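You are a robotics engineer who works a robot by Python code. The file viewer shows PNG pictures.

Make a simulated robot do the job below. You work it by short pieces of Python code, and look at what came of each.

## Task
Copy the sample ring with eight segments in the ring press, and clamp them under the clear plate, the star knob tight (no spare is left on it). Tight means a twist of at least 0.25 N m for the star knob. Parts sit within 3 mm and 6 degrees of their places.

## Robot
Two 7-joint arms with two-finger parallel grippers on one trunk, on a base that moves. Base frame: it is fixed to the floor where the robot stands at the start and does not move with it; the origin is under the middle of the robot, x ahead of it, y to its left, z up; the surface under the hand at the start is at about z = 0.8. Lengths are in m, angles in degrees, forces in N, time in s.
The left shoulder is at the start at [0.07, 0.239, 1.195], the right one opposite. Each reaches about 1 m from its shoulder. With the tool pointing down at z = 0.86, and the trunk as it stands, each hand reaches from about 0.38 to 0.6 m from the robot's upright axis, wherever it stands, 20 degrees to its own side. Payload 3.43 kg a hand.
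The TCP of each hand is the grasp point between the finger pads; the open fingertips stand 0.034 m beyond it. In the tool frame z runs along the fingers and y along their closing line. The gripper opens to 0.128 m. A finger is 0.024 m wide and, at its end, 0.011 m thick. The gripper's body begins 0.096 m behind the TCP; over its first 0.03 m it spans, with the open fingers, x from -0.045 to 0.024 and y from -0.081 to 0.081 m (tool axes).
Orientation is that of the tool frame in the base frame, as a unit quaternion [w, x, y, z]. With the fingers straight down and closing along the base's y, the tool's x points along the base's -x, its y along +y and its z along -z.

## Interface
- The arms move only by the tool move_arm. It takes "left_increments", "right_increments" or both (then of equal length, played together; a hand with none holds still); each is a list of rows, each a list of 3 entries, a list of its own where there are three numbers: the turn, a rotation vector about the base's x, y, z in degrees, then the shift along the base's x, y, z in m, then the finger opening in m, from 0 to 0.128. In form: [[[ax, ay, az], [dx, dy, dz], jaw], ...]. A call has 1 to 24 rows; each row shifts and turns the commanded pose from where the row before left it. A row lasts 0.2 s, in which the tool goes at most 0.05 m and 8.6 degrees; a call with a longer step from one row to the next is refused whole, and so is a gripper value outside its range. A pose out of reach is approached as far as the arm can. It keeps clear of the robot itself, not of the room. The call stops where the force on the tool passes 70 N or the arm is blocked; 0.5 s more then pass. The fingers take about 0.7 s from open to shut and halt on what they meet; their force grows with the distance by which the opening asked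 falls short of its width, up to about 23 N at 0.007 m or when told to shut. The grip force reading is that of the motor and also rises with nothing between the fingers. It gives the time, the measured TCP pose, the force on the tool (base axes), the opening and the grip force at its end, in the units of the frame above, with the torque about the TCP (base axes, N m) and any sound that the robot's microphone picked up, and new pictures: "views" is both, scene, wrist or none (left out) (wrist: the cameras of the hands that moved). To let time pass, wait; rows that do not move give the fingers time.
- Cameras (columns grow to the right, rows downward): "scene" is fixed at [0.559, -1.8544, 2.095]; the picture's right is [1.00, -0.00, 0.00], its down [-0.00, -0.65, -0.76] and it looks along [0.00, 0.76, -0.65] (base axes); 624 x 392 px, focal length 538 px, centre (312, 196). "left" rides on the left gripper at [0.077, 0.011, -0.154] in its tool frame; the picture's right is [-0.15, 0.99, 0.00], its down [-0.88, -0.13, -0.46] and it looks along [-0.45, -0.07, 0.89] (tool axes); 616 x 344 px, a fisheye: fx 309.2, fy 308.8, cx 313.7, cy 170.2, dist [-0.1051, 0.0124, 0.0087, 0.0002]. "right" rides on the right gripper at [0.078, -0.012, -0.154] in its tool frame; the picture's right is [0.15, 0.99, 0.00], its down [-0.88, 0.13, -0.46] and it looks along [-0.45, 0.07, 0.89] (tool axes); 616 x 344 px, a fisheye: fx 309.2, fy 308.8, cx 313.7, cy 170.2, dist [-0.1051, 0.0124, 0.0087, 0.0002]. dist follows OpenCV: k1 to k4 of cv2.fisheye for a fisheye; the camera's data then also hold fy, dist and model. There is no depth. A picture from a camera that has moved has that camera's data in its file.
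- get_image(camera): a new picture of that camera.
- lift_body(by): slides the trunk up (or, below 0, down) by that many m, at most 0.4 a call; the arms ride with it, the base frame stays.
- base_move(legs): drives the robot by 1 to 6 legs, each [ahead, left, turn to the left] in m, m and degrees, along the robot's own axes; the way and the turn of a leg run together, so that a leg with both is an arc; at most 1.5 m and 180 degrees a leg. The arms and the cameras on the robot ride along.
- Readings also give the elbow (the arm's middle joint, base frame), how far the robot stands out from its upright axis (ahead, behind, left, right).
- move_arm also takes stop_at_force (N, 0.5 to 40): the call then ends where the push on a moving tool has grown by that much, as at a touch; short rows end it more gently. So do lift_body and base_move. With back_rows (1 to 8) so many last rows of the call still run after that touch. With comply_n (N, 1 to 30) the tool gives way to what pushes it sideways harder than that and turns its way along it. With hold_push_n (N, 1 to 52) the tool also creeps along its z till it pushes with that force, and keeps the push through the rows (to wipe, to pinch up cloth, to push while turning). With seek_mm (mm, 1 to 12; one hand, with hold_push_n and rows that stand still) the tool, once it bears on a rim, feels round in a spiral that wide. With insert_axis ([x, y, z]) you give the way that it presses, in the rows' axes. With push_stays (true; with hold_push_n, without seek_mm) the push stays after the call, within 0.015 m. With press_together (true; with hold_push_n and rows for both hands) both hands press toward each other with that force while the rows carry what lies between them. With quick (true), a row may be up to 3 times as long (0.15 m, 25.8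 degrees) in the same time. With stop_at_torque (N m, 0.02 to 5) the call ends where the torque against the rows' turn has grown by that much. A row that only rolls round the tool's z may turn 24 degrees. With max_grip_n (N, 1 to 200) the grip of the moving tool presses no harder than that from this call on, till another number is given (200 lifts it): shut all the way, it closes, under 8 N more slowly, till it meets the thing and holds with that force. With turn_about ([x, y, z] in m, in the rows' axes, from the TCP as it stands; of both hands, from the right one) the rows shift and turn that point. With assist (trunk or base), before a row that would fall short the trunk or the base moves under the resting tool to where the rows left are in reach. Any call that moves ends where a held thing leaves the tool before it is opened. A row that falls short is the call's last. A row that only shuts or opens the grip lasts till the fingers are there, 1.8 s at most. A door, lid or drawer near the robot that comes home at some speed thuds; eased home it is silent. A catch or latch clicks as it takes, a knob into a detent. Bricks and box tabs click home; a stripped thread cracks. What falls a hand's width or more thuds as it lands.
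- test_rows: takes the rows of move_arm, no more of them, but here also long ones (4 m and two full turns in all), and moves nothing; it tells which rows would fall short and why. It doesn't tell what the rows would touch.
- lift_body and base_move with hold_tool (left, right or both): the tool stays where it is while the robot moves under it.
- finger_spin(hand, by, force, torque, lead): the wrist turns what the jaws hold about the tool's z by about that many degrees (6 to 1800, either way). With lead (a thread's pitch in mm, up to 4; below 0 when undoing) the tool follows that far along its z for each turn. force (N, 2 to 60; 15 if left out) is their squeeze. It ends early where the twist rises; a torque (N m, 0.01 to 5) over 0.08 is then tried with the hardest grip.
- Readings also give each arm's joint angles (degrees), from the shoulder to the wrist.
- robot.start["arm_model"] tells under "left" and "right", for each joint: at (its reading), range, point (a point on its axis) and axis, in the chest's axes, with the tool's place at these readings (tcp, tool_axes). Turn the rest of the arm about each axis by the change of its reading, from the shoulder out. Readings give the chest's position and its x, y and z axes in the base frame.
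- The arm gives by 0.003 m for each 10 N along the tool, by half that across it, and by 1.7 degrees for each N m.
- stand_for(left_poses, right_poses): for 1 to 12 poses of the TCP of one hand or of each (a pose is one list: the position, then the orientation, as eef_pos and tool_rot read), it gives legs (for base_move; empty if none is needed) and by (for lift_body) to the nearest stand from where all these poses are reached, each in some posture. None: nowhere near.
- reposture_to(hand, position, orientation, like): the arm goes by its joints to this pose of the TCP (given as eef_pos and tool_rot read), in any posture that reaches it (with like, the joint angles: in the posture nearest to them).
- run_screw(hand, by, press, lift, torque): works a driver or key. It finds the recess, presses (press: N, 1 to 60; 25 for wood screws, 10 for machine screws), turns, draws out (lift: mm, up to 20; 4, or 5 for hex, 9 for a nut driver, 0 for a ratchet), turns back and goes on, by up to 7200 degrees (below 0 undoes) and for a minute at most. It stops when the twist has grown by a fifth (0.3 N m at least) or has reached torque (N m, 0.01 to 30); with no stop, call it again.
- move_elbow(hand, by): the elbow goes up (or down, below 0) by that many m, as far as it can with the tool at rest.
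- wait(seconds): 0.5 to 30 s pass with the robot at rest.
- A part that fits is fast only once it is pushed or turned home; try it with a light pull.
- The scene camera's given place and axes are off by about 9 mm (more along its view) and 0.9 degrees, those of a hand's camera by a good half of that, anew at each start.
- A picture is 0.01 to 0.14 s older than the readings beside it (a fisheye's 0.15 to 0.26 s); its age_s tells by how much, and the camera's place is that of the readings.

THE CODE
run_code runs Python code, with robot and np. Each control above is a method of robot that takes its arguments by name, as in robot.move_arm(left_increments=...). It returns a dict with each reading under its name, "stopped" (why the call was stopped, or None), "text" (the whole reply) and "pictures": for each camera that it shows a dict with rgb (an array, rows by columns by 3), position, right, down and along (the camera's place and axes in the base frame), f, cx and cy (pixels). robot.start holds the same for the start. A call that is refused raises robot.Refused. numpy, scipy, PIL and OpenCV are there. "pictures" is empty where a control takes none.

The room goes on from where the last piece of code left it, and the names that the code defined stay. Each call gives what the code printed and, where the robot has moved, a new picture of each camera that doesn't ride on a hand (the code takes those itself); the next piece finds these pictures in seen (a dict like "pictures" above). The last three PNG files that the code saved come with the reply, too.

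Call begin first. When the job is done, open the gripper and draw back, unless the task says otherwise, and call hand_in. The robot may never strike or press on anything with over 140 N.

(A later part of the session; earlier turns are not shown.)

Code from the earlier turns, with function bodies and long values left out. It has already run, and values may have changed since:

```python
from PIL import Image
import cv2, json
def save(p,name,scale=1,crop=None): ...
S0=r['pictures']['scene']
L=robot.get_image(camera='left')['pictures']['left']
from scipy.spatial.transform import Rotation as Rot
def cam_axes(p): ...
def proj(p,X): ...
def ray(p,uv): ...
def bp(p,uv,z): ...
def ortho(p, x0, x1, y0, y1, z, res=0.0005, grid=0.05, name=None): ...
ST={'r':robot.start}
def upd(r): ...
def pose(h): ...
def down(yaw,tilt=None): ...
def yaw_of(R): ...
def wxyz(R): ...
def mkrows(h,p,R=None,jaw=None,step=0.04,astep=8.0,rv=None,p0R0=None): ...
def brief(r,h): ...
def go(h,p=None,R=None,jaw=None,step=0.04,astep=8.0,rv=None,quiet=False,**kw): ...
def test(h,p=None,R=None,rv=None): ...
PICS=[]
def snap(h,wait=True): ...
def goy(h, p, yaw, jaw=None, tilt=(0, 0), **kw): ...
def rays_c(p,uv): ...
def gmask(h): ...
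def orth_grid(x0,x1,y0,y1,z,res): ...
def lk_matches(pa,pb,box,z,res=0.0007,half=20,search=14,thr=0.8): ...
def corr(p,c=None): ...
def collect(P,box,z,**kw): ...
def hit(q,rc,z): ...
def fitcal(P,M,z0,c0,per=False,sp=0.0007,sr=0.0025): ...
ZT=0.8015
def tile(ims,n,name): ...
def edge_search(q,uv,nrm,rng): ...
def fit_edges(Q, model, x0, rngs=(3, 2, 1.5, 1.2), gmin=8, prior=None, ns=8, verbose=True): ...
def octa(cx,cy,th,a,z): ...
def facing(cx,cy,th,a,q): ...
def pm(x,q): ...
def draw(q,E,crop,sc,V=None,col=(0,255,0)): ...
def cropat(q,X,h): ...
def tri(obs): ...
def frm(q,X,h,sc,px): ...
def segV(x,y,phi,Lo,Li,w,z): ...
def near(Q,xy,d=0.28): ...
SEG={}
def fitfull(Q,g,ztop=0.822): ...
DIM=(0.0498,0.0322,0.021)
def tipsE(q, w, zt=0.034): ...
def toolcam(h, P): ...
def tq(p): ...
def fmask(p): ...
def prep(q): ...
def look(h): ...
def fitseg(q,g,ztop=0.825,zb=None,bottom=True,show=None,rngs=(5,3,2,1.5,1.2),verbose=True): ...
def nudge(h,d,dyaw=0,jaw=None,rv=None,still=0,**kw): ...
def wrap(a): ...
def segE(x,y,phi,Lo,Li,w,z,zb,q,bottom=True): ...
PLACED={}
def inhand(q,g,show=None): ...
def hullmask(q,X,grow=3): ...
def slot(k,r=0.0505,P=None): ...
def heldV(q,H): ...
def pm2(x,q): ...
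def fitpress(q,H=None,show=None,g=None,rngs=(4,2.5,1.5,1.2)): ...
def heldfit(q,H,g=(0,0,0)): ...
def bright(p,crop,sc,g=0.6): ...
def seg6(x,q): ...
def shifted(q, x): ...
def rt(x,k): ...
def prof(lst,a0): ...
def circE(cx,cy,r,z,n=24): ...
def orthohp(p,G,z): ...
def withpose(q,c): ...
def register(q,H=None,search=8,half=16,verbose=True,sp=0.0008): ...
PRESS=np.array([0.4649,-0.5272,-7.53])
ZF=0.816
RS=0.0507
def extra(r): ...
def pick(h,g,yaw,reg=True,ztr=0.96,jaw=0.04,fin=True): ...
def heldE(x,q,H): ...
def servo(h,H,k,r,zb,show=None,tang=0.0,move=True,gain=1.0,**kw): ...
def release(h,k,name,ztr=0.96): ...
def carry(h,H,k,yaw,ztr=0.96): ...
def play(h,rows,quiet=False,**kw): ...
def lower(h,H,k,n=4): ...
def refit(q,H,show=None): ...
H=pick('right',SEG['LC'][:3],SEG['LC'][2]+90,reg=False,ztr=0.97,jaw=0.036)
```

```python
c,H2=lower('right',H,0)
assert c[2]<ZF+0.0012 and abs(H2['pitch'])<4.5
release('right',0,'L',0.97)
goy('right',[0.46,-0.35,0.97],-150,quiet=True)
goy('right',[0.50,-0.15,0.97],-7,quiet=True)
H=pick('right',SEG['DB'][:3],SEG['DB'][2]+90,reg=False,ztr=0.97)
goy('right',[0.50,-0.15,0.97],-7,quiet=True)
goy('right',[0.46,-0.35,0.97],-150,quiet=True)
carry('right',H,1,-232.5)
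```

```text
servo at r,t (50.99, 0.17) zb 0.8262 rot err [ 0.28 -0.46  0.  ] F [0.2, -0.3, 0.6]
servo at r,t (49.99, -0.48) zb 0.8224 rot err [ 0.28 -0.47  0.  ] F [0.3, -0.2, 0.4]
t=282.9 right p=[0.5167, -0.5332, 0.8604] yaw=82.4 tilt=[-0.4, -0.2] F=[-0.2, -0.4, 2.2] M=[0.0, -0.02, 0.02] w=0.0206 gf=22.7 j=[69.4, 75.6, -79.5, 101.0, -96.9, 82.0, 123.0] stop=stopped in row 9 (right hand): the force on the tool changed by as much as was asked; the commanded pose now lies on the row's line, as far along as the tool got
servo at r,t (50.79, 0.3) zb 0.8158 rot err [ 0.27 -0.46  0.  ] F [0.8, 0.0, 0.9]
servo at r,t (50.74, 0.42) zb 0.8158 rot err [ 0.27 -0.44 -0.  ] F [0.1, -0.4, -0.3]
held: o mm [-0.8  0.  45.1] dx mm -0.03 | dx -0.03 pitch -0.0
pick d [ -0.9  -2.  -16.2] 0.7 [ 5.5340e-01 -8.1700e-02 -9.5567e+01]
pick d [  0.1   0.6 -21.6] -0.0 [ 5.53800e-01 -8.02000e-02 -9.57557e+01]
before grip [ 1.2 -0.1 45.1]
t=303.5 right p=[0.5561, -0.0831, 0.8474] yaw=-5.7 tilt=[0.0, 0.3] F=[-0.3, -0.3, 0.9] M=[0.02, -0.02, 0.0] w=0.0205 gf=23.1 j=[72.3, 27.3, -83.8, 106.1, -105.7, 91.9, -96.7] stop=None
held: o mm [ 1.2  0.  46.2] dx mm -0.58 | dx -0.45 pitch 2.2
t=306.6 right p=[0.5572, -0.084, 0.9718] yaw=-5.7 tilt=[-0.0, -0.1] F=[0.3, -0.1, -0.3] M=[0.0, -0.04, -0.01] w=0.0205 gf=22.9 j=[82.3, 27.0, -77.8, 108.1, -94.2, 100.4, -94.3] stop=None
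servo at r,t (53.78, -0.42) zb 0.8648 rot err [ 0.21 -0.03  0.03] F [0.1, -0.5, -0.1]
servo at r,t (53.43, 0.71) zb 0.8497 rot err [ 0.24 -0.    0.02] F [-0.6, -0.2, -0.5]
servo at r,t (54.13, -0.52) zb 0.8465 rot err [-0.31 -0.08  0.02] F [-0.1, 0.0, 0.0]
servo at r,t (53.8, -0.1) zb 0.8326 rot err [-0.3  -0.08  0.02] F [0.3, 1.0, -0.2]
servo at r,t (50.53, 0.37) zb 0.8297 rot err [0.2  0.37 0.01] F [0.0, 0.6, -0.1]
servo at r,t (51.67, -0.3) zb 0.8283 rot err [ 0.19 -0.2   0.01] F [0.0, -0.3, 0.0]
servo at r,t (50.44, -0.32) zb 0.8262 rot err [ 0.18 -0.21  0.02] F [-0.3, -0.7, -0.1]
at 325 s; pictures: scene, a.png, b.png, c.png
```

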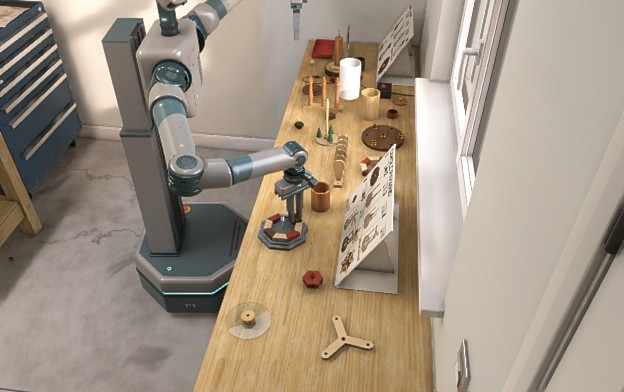

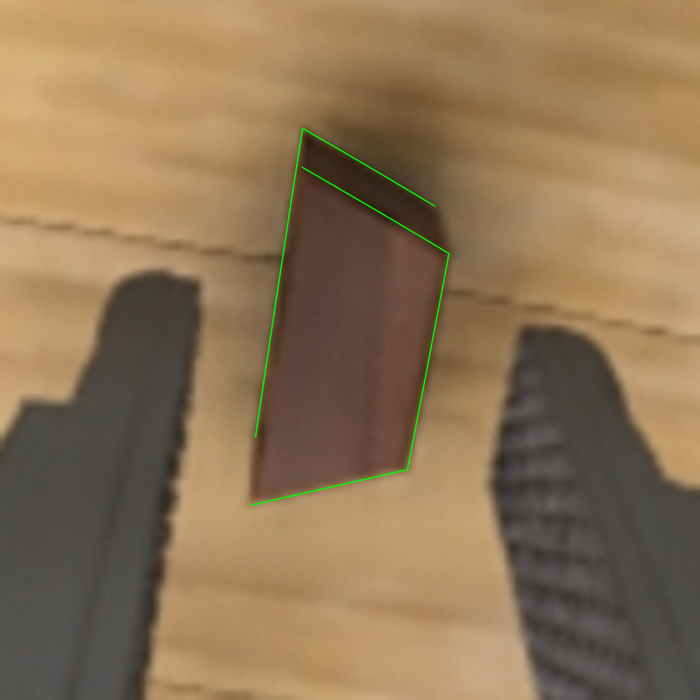

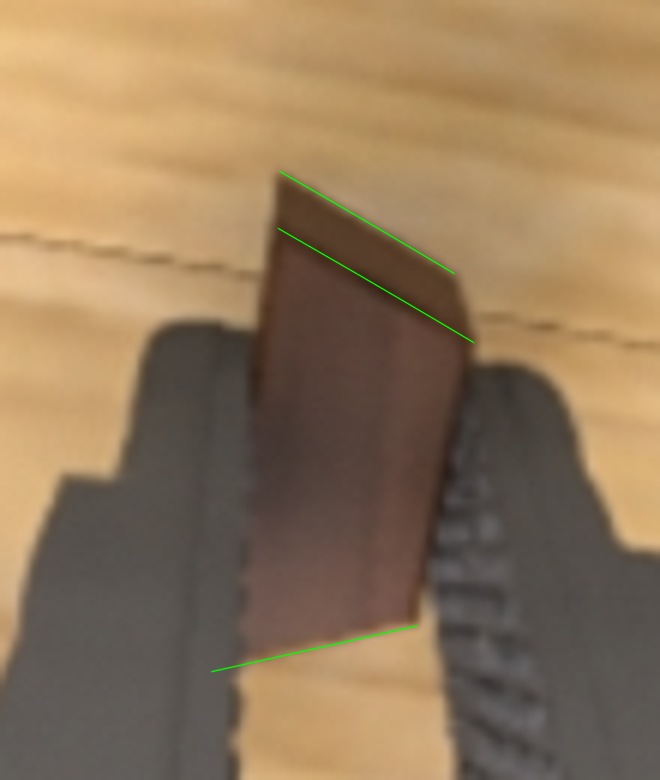

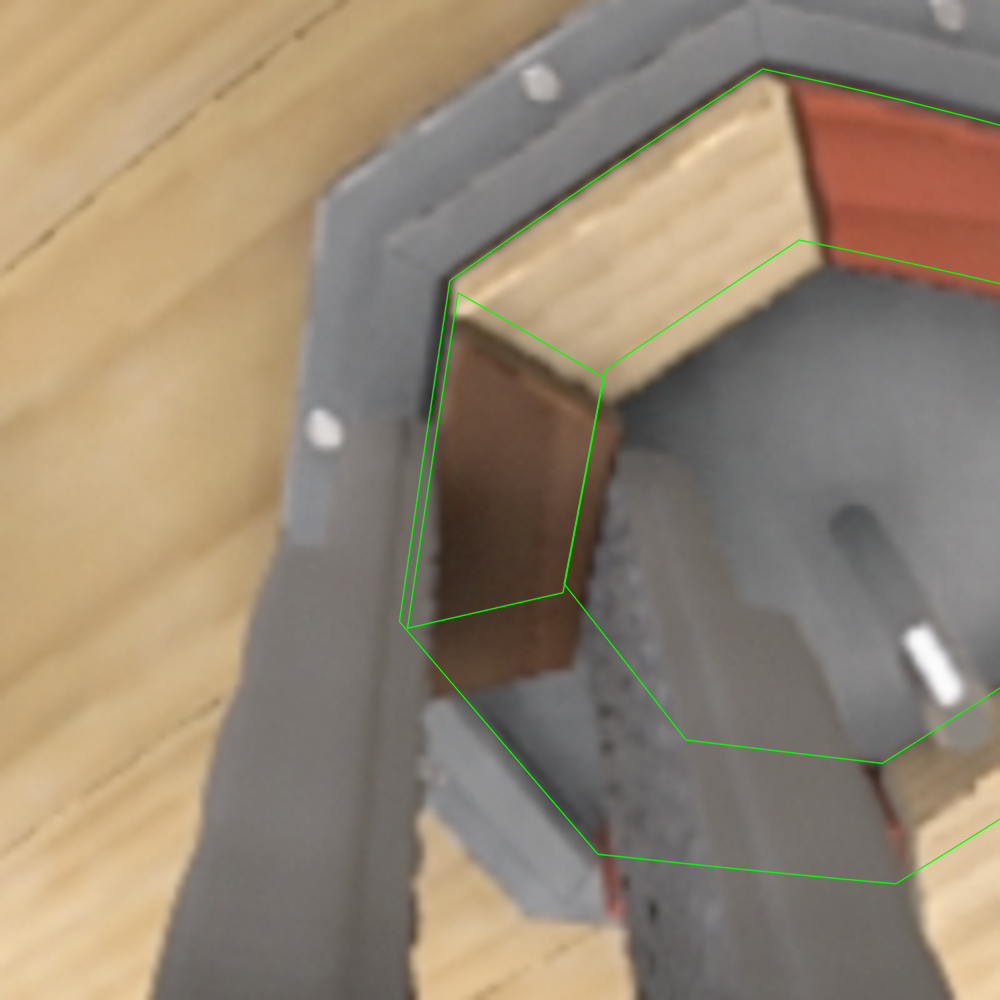

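```python
c,H2=lower('right',H,1)
assert c[2]<ZF+0.0012 and abs(H2['pitch'])<4.5
release('right',1,'D',0.95)
def ringcheck(views,show='a.png',ks=None):
    ims=[];EE=[]
    for k in sorted(PLACED) if ks is None else ks:
        s=slot(k,RS)
        def m(x,q):
            E,Vv=segE(x[0],x[1],x[2],*DIM,x[3],ZF,q,False); return E,Vv
        x=fit_edges(views,m,[*s,0.84],rngs=(2.5,1.5,1.2),verbose=False); EE+=m(x,views[0])[0][0:8:2]
        print(k,PLACED[k],'r,t',tuple(map(float,rt(x,k))),'dang',round(wrap(x[2]-s[2]),1),'ztop',round(x[3],4))
    tile([draw(q,EE,cropat(q,[*PRESS[:2],0.83],88),4) for q in views],2,show)
VV=[]
for p,yw in (([0.435,-0.565,0.95],-232),([0.44,-0.50,0.95],-140),([0.49,-0.52,0.95],-30)):
    goy('right',p,yw,jaw=0.128,quiet=True); VV.append(register(look('right'),verbose=False))
ringcheck(VV)
```

```text
servo at r,t (50.6, -0.27) zb 0.8264 rot err [ 0.19 -0.17  0.01] F [0.4, -0.7, 0.8]
servo at r,t (50.62, -0.08) zb 0.8227 rot err [ 0.17 -0.2   0.  ] F [0.5, -0.8, -0.1]
t=329.7 right p=[0.5043, -0.4945, 0.8617] yaw=127.5 tilt=[-0.2, -0.2] F=[0.7, -0.3, 0.0] M=[0.01, 0.01, 0.0] w=0.0205 gf=22.9 j=[65.2, 74.8, -74.8, 107.3, -98.8, 83.6, 84.6] stop=stopped in row 10 (right hand): the force on the tool changed by as much as was asked; the commanded pose now lies on the row's line, as far along as the tool got
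servo at r,t (50.62, 0.4) zb 0.8159 rot err [ 0.14 -0.2   0.  ] F [-0.1, 0.3, -0.6]
servo at r,t (50.6, 0.42) zb 0.8159 rot err [ 0.17 -0.18  0.  ] F [-0.7, -0.1, 0.5]
held: o mm [ 0.6  0.  46.2] dx mm 1.41 | dx -0.78 pitch -4.4
0 L r,t (51.09, 0.31) dang -0.2 ztop 0.8396
1 D r,t (50.88, -1.0) dang 0.0 ztop 0.8395
3 R r,t (51.13, 1.55) dang -0.7 ztop 0.8398
4 L r,t (50.91, 0.31) dang 0.1 ztop 0.8397
5 D r,t (49.79, 0.35) dang -2.3 ztop 0.8398
6 L r,t (50.4, -0.33) dang 0.3 ztop 0.8393
7 R r,t (50.88, -1.09) dang 0.1 ztop 0.8397
at 343 s; pictures: scene, c.png, b.png, a.png
```

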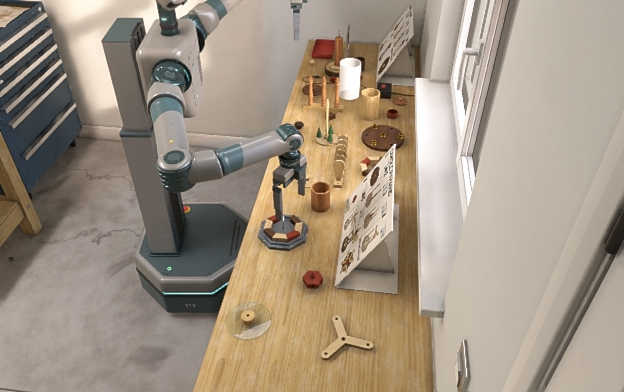

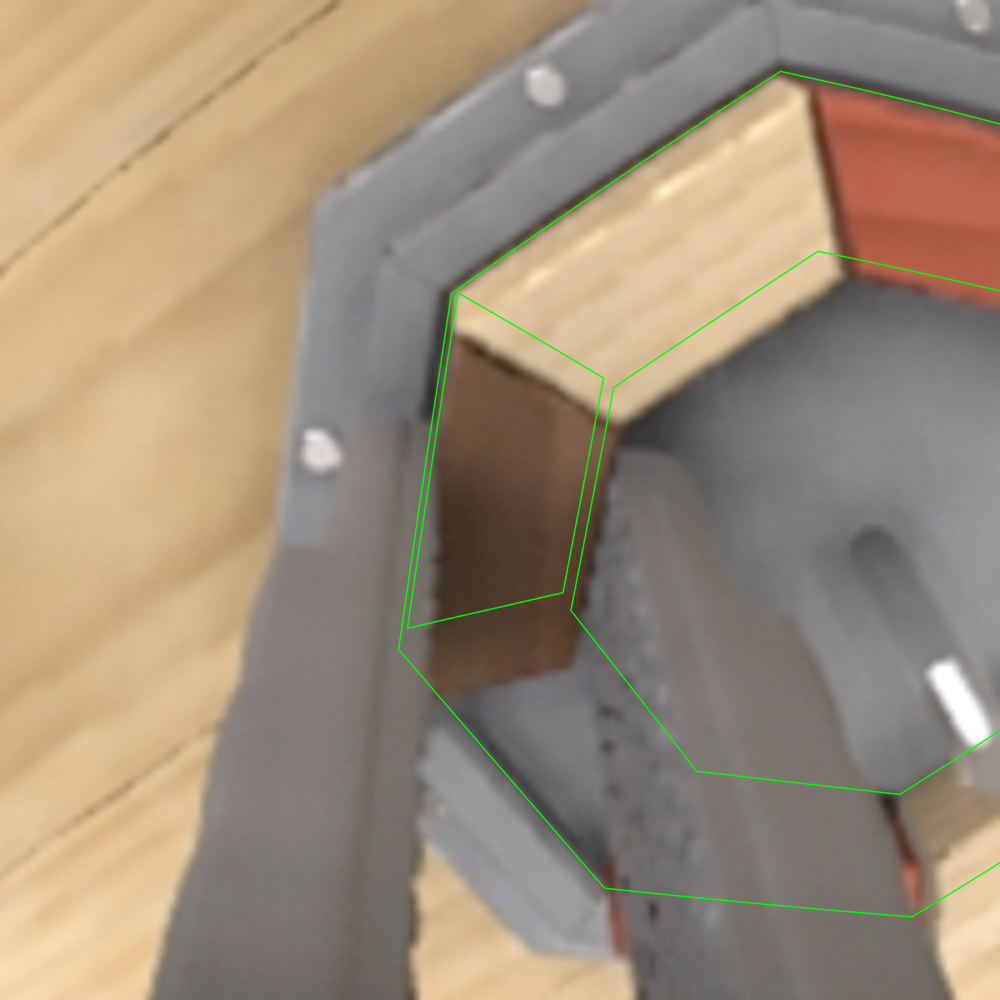

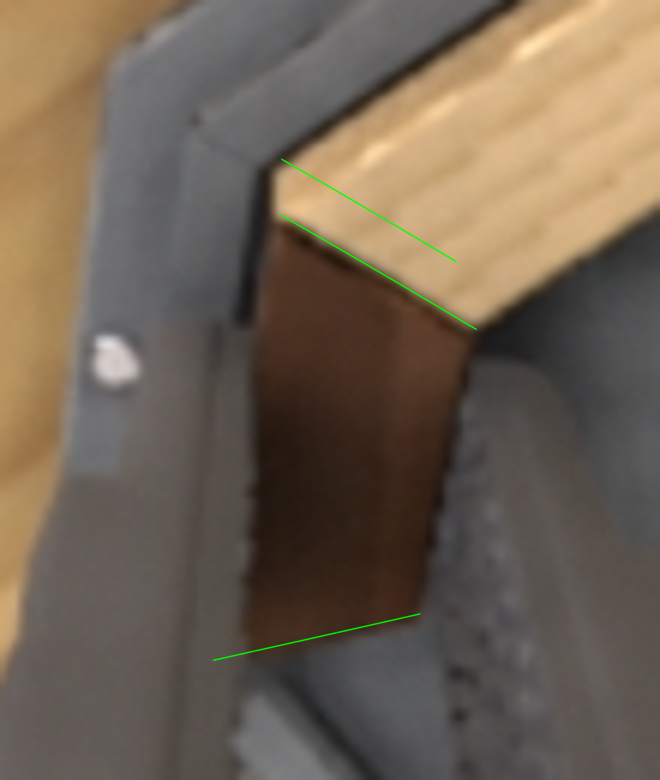

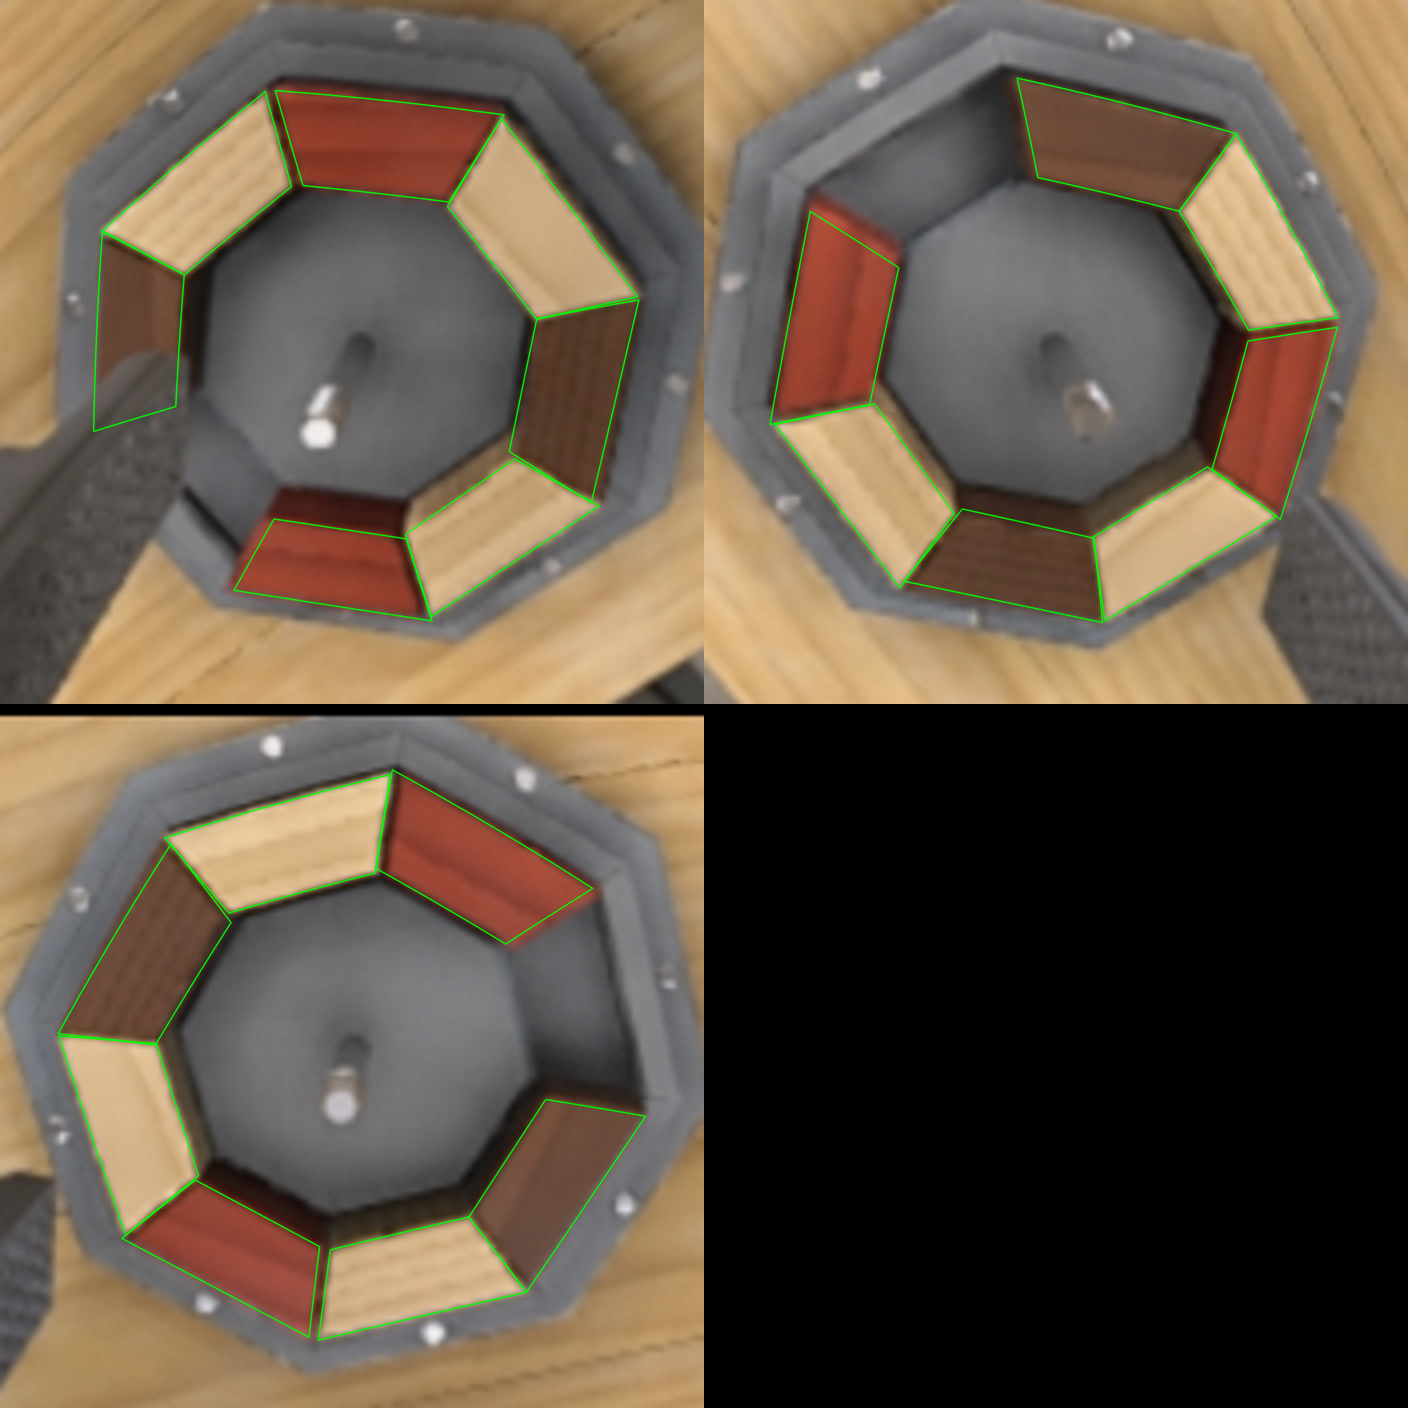

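```python
goy('right',[0.50,-0.40,1.08],-30,quiet=True)
goy('right',[0.62,-0.30,1.08],-30); F=[look('right')]
goy('right',[0.70,-0.25,1.10],-30,dry=True)
goy('right',[0.74,-0.25,1.10],-90,dry=True)
goy('right',[0.70,-0.25,1.10],-90); F.append(look('right'))
goy('right',[0.70,-0.20,1.10],-10); F.append(look('right'))
save(F[0],'a.png',2);save(F[1],'b.png',2);save(F[2],'c.png',2)
```

```text
t=346.0 right p=[0.6239, -0.3021, 1.0798] yaw=-29.8 tilt=[0.1, -0.1] F=[-0.4, 0.6, -0.5] M=[-0.01, 0.02, 0.02] w=0.1281 gf=0.1 j=[97.4, 47.1, -82.2, 96.1, -83.7, 102.4, -100.2] stop=None
every row is in reach
every row is in reach
t=348.6 right p=[0.6985, -0.2474, 1.0996] yaw=-90.2 tilt=[-0.1, -0.1] F=[0.3, -0.5, 0.6] M=[-0.02, -0.01, 0.01] w=0.1281 gf=0.2 j=[99.3, 34.5, -84.3, 78.4, -84.8, 102.2, -45.1] stop=None
t=352.4 right p=[0.7, -0.2008, 1.0982] yaw=-10.1 tilt=[-0.1, -0.1] F=[-0.5, 0.9, 0.2] M=[-0.05, 0.0, -0.01] w=0.1281 gf=0.0 j=[97.7, 30.0, -82.3, 77.7, -86.0, 102.8, -121.5] stop=None
at 353 s; pictures: scene, a.png, b.png, c.png
```

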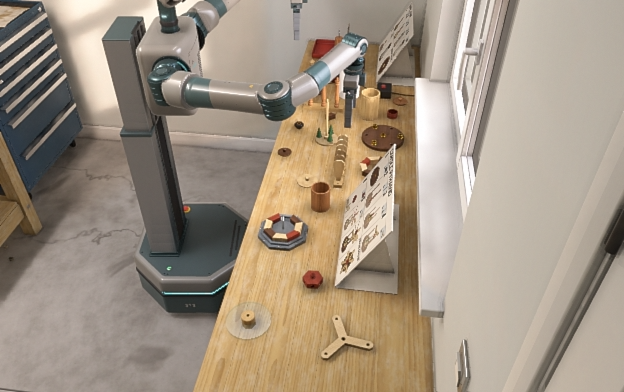

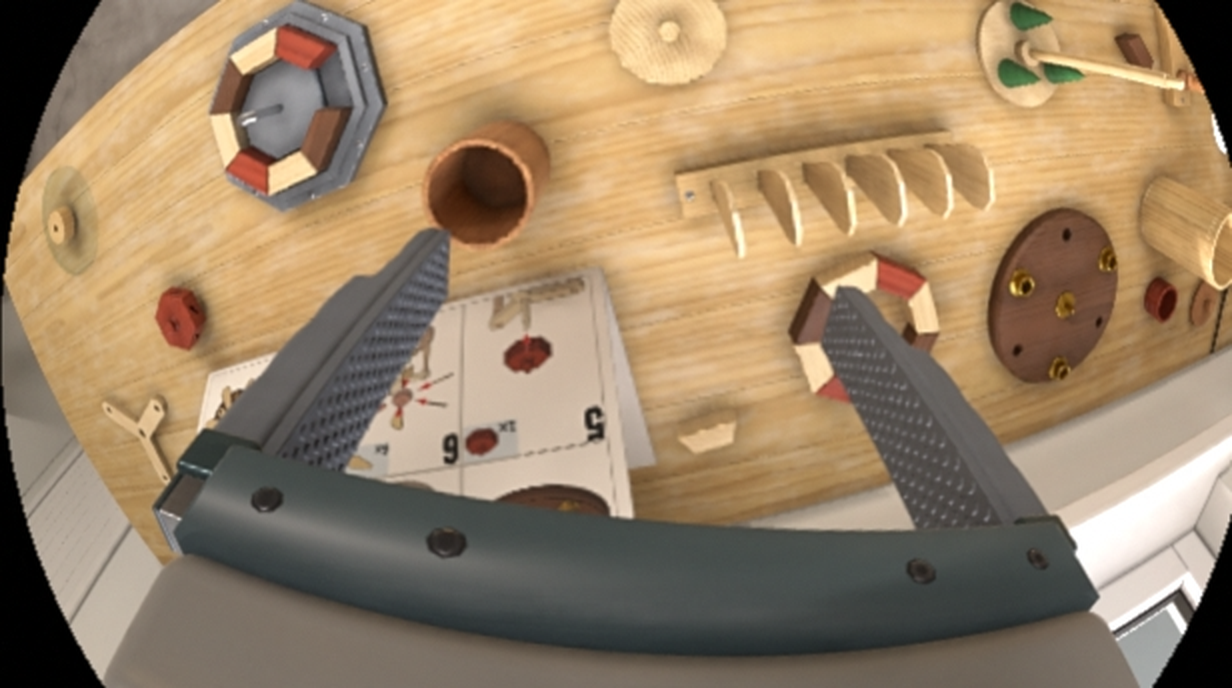

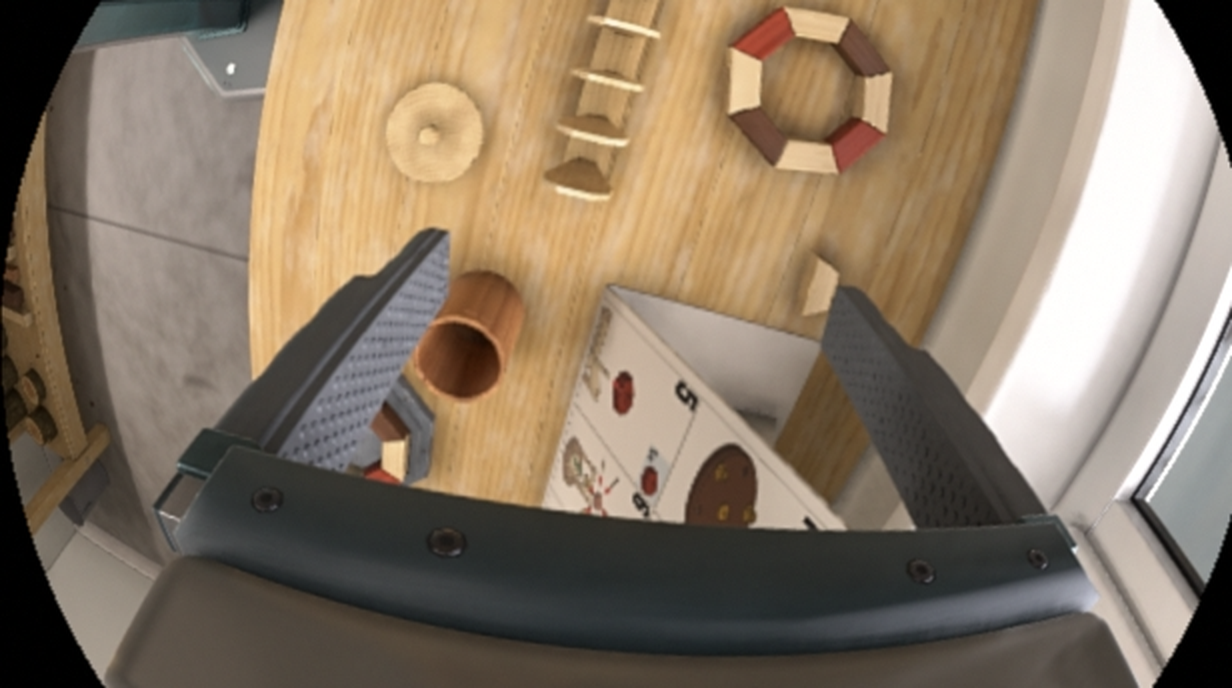

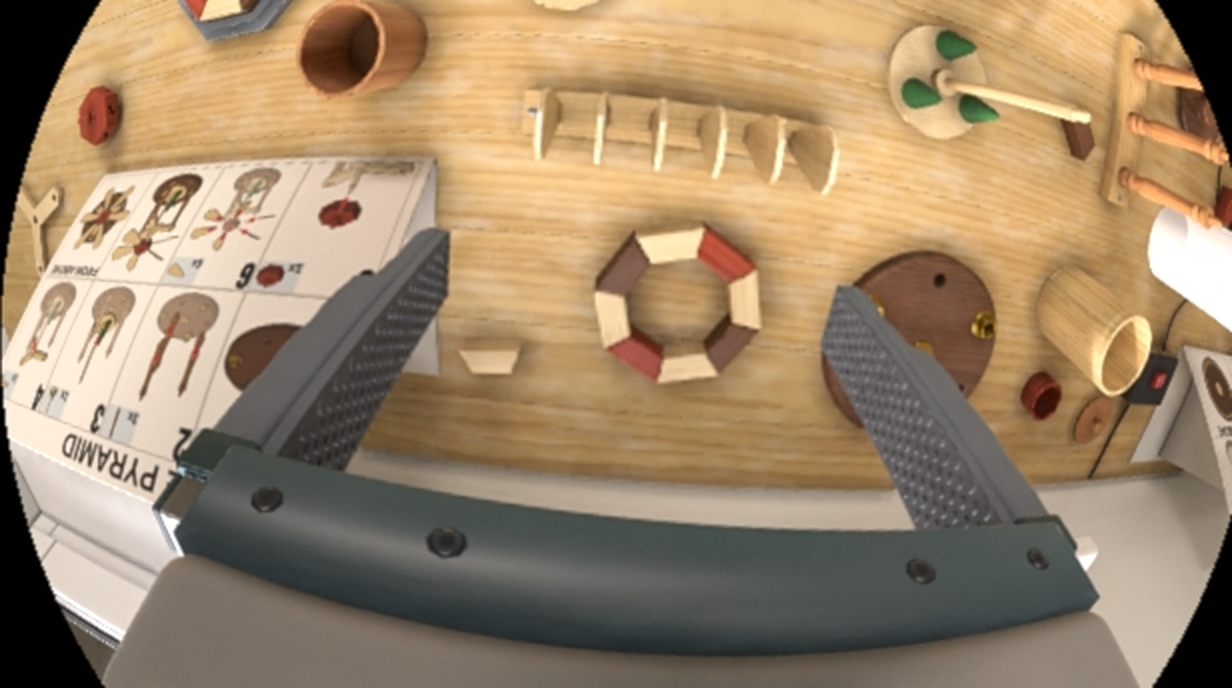

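```python
h2=lambda u,v:(u/2-0.25,v/2-0.25)
A=tri([(F[0],h2(600,268)),(F[1],h2(608,285)),(F[2],h2(436,157))])
B=tri([(F[0],h2(654,463)),(F[2],h2(438,375))])
e=(B-A); e[2]=0; e/=np.linalg.norm(e); nrm=np.array([-e[1],e[0],0]); print(e)
def onplane(q,uv,P,n): 
    d=ray(q,uv); return q['position']+d*((P-q['position'])@n)/(d@n)
print('card edge',onplane(F[1],h2(845,528),A,nrm),onplane(S0,(395,143),A,nrm))
print('LD',bp(F[2],h2(491,360),0.825),bp(F[0],h2(707,437),0.825))
SEG['LD'],i=fitfull([F[0],F[2]],(*bp(F[2],h2(491,360),0.825)[:2],180),0.825)
ortho(F[2],0.68,1.02,-0.48,-0.08,0.825,0.0004,0.02,'a.png')
for q,uv in ((F[1],h2(1130,2)),(F[1],h2(1075,200)),(F[1],h2(990,370)),(S0,(420,310)),(S0,(416,78)),(F[0],h2(1232,412)),(F[0],h2(1060,510))):
    print([np.round(bp(q,uv,z)[:2],3).tolist() for z in (0.9,0.95,1.0,1.05)])
print('bench back',bp(F[1],h2(1038,2),ZT),bp(F[1],h2(930,330),ZT))
save(S0,'b.png',4,(330,40,520,340))
```

```text
tri [ 0.693  -0.3533  0.806 ] [[0.2, -0.7], [-0.2, -0.1], [-0.5, 0.8]]
tri [ 0.8873 -0.3817  0.7949] [[0.1, -0.2], [-0.2, 0.2]]
[ 0.98944965 -0.14487717  0.        ]
card edge [ 0.82486142 -0.37257547  1.03904849] [ 0.84048854 -0.37486362  1.04993864]
LD [ 0.85607739 -0.32124604  0.825     ] [ 0.85508521 -0.3250705   0.825     ]
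fit [0.856, -0.3216, 179.0618, 0.0495, 0.0311, 0.0201, 0.8292] n 29 med px 0.03
[[1.058, 0.006], [1.005, -0.02], [0.951, -0.045], [0.897, -0.071]]
[[1.027, -0.183], [0.978, -0.182], [0.929, -0.18], [0.879, -0.179]]
[[0.993, -0.336], [0.949, -0.313], [0.905, -0.29], [0.86, -0.266]]
[[0.856, -0.948], [0.843, -0.986], [0.831, -1.024], [0.818, -1.062]]
[[1.037, 0.347], [1.017, 0.255], [0.997, 0.163], [0.977, 0.071]]
[[1.1, 0.363], [1.017, 0.266], [0.934, 0.169], [0.851, 0.072]]
[[1.056, 0.003], [0.98, -0.039], [0.904, -0.082], [0.828, -0.124]]
bench back [ 1.02736759 -0.01331257  0.8015    ] [ 0.98667966 -0.35099225  0.8015    ]
at 353 s; pictures: a.png, b.png
```

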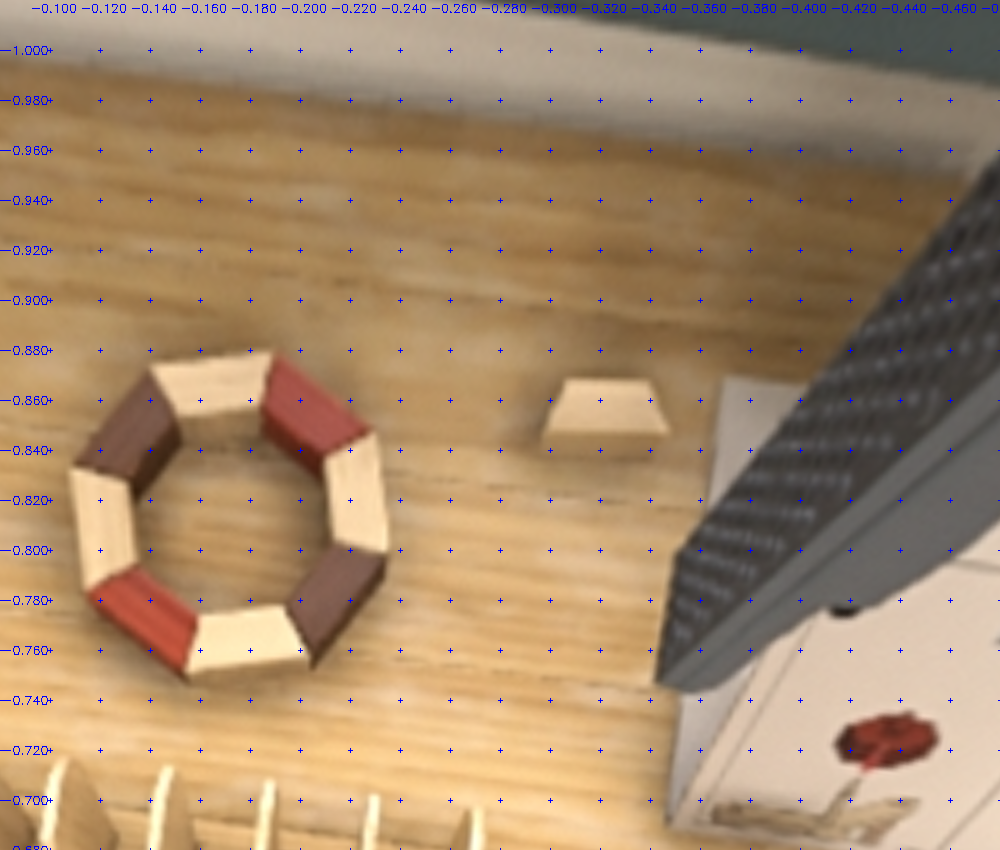

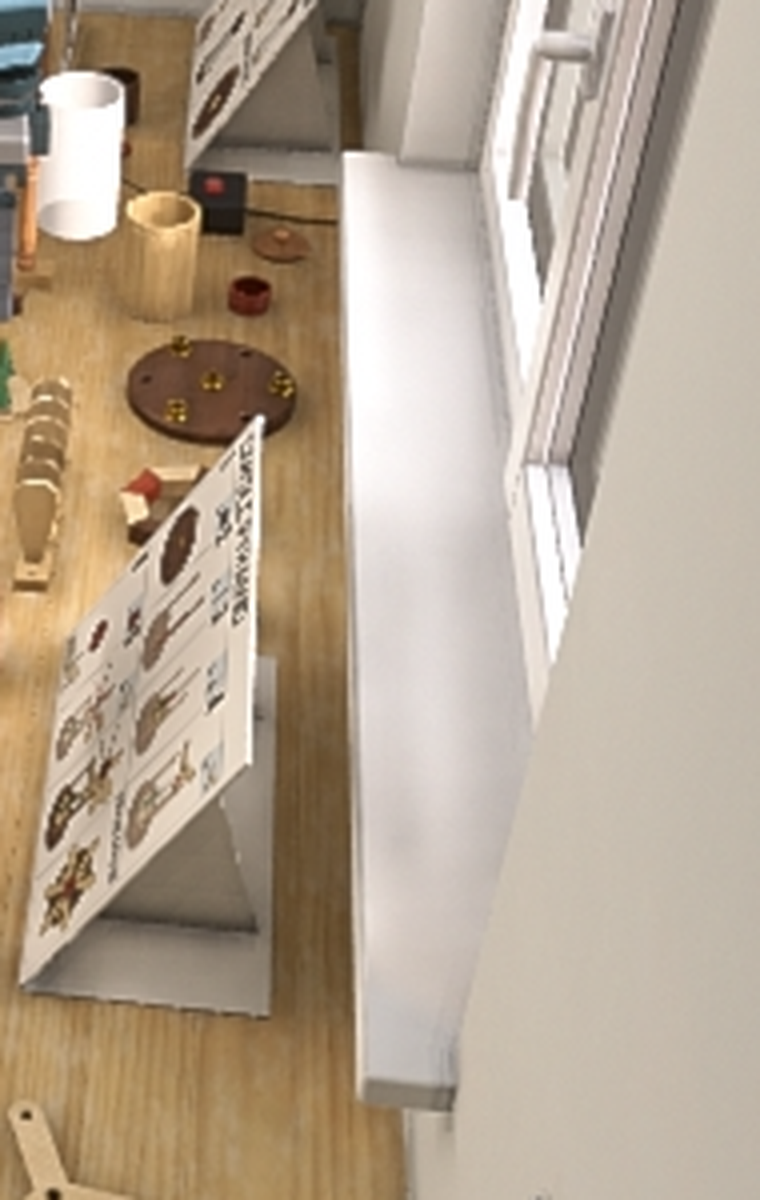

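```python
def Rlean(al,be,yaw): return Rot.from_euler('y',-be,degrees=True)*Rot.from_euler('x',-al,degrees=True)*down(yaw)
LD=np.array([0.8565,-0.3216,179.5])
def path_rows(h,wps):
    p0,Rc=pose(h); rows=[]
    for p,R in wps:
        rows+=mkrows(h,p,R,None,0.08,16,None,(p0,Rc)); p0,Rc=np.array(p),R
    return rows
for al,be in ((25,10),(28,10),(25,13)):
    Rg=Rlean(al,be,-90.5); zt=Rg.as_matrix()[:,2]; tip=np.array([LD[0],LD[1],0.815]); tcp=tip-0.034*zt
    rows=path_rows('right',[([0.72,-0.22,1.06],Rg),(tcp-0.13*zt,Rg),(tcp,Rg)])
    print(al,be,np.round(tcp,3),np.round(tcp-0.13*zt,3),len(rows),robot.test_rows(right_increments=rows)['text'])
    Bd=np.array([[a,b,c] for a in (-0.045,0.024) for b in (-0.081,0.081) for c in (-0.096,-0.126)])
    print(np.round(Rg.apply(Bd)+tcp,3).tolist())
print('blade',tri([(F[1],h2(578,193)),(F[2],h2(540,125)),(F[0],h2(735,228))]))
```

```text
25 10 [ 0.851 -0.307  0.845] [ 0.831 -0.252  0.961] 10 every row is in reach
[[0.753, -0.307, 0.935], [0.748, -0.294, 0.962], [0.912, -0.308, 0.964], [0.907, -0.295, 0.991], [0.758, -0.244, 0.907], [0.754, -0.232, 0.933], [0.918, -0.246, 0.935], [0.913, -0.233, 0.962]]
28 10 [ 0.851 -0.306  0.845] [ 0.831 -0.245  0.958] 10 every row is in reach
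[[0.753, -0.3, 0.934], [0.748, -0.286, 0.96], [0.912, -0.301, 0.963], [0.908, -0.287, 0.989], [0.759, -0.239, 0.903], [0.754, -0.225, 0.929], [0.918, -0.24, 0.931], [0.914, -0.226, 0.957]]
25 13 [ 0.85  -0.307  0.845] [ 0.823 -0.252  0.96 ] 10 every row is in reach
[[0.746, -0.307, 0.93], [0.74, -0.294, 0.956], [0.904, -0.308, 0.967], [0.898, -0.295, 0.993], [0.754, -0.244, 0.901], [0.748, -0.232, 0.928], [0.911, -0.246, 0.938], [0.905, -0.233, 0.965]]
tri [ 0.6646 -0.2571  0.9057] [[-0.8, -1.1], [-1.0, 1.4], [-0.0, -0.3]]
blade [ 0.66457642 -0.25711511  0.90571905]
at 353 s; pictures: scene
```

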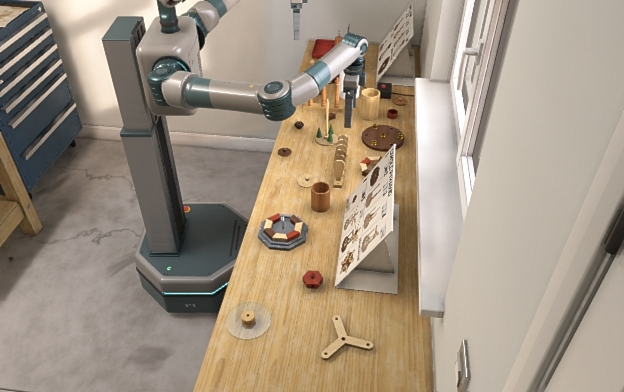

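```python
Rg=Rlean(25,11,-90.5); zt=Rg.as_matrix()[:,2]; tip=np.array([LD[0],LD[1],0.815]); tcp=tip-0.034*zt
goy('right',[0.70,-0.22,1.08],-90.5,jaw=0.044,quiet=True)
go('right',[0.74,-0.22,1.04],Rg)
go('right',tcp-0.13*zt,Rg,step=0.025,stop_at_force=10); print(ST['r']['right_elbow'])
q=look('right'); x=fitseg(q,LD,show='a.png'); save(q,'b.png',2)
Sx=robot.get_image(camera='scene')['pictures']['scene']; save(Sx,'c.png',6,(300,60,450,220))
```

```text
t=357.0 right p=[0.7387, -0.2196, 1.0402] yaw=-89.9 tilt=[10.2, -23.9] F=[-0.6, 0.7, -0.3] M=[-0.01, -0.03, -0.01] w=0.0434 gf=0.0 j=[98.4, 23.5, -95.5, 79.0, -105.6, 103.2, -34.9] stop=None
t=362.5 right p=[0.8269, -0.2521, 0.9586] yaw=-90.4 tilt=[9.8, -24.6] F=[0.5, 0.3, -0.2] M=[0.06, 0.01, -0.04] w=0.0434 gf=0.0 j=[91.4, 15.8, -98.6, 52.6, -110.6, 91.3, -49.6] stop=None
[0.4918, -0.3273, 1.2061]
fit [0.8574, -0.3232, 178.5808] n 58 med px 0.13
at 363 s; pictures: scene, a.png, b.png, c.png
```

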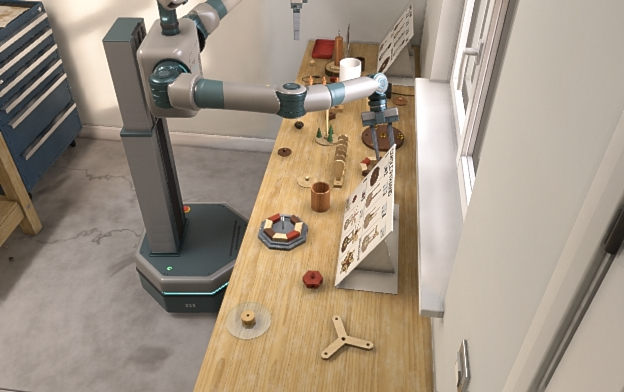

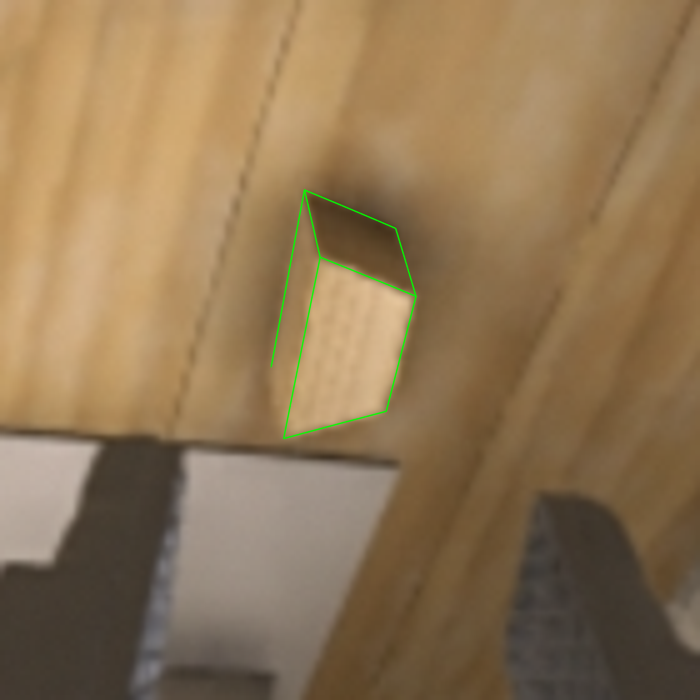

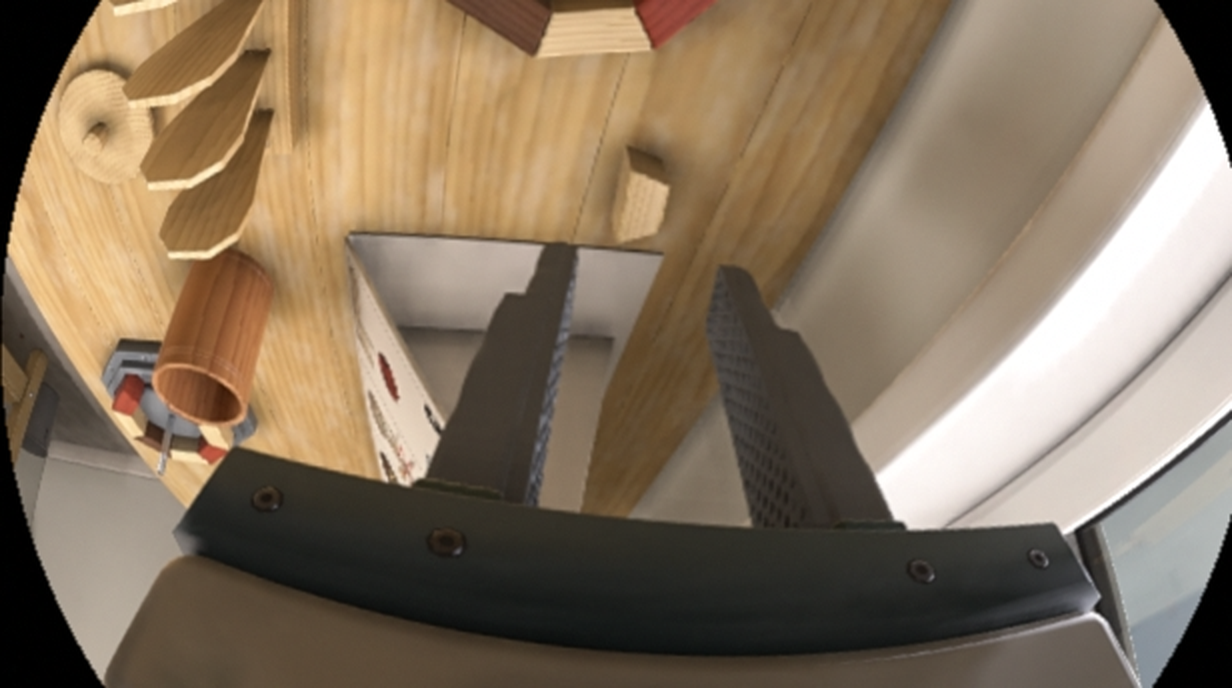

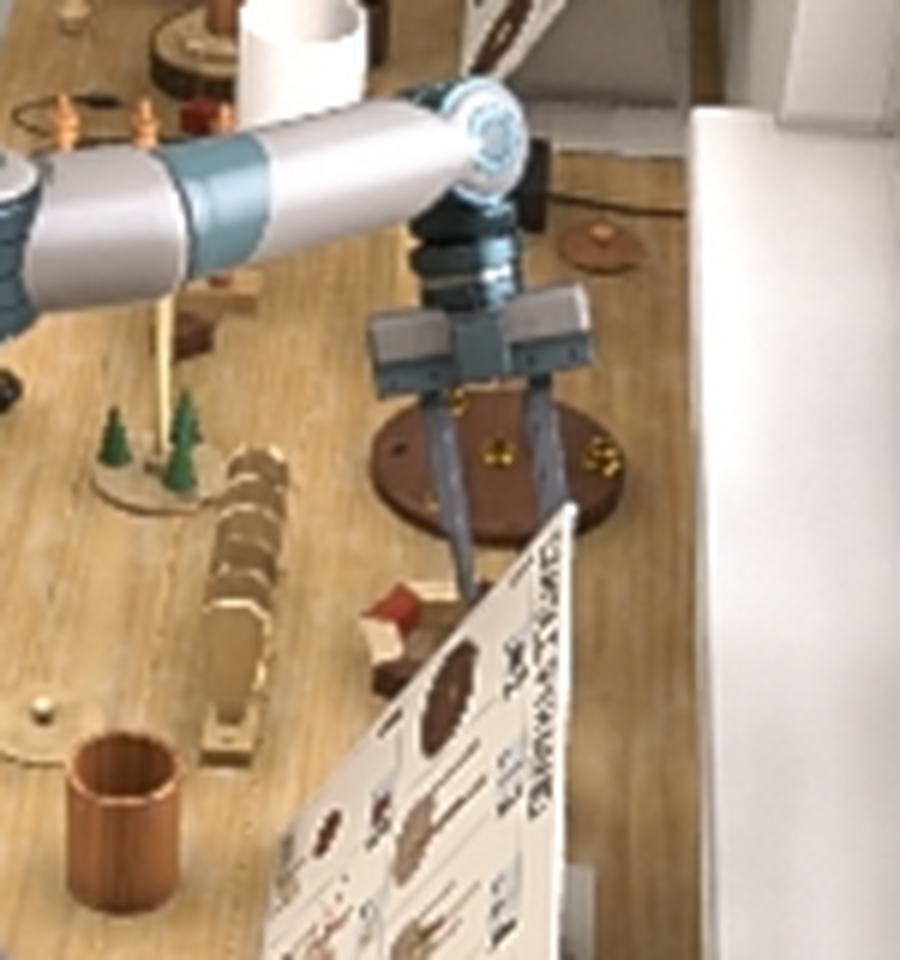

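```python
def planeof(q,a,b): 
    n=np.cross(ray(q,a),ray(q,b)); return q['position'],n/np.linalg.norm(n)
Pq,nq=planeof(q,h2(1205,100),h2(880,478))
print('sill top edge',[np.round(onplane(S0,uv,Pq,nq),3) for uv in ((420,305),(418,200),(416,78))],[np.round(onplane(F[1],uv,Pq,nq),3) for uv in (h2(1130,2),h2(990,370))])
LD=x.copy()
def aim(q,x,back,ztip=0.815):
    zt=Rg.as_matrix()[:,2]
    # finger mid-line passes through the segment's middle at z=0.819
    tip=np.array([x[0],x[1],0.819])+zt*(0.819-ztip)/abs(zt[2]); tgt=tip-(0.034+back)*zt
    rv=(Rlean(25,11,x[2]-270)*q['Rc'].inv()).as_rotvec(degrees=True)
    return tgt-q['tc'],rv
d,rv=aim(q,x,0.04); print(d,rv)
nudge('right',d,rv=rv,stop_at_force=6)
q=look('right'); x=fitseg(q,LD,show='a.png'); print(aim(q,x,0.04)); print(ST['r']['right_elbow'])
```

```text
sill top edge [array([ 0.833, -1.008,  1.   ]), array([ 0.891, -0.597,  0.991]), array([1.008, 0.211, 0.974])] [array([ 0.975, -0.034,  0.978]), array([ 0.906, -0.29 ,  0.998])]
[ 0.01880909 -0.04258073 -0.07851708] [ 0.55570064 -0.3831836  -0.88213805]
t=367.3 right p=[0.8482, -0.2939, 0.88] yaw=-91.5 tilt=[9.9, -24.0] F=[1.2, 0.5, 0.3] M=[-0.01, 0.01, 0.02] w=0.0434 gf=0.1 j=[85.1, 14.5, -99.5, 41.1, -112.2, 82.1, -54.8] stop=None
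fit [0.8573, -0.3224, 178.5776] n 59 med px 0.12
(array([-0.00275222,  0.00103869,  0.00104703]), array([-0.35594428,  0.1691568 ,  0.20387563]))
[0.4894, -0.3156, 1.1492]
at 368 s; pictures: scene, a.png
```

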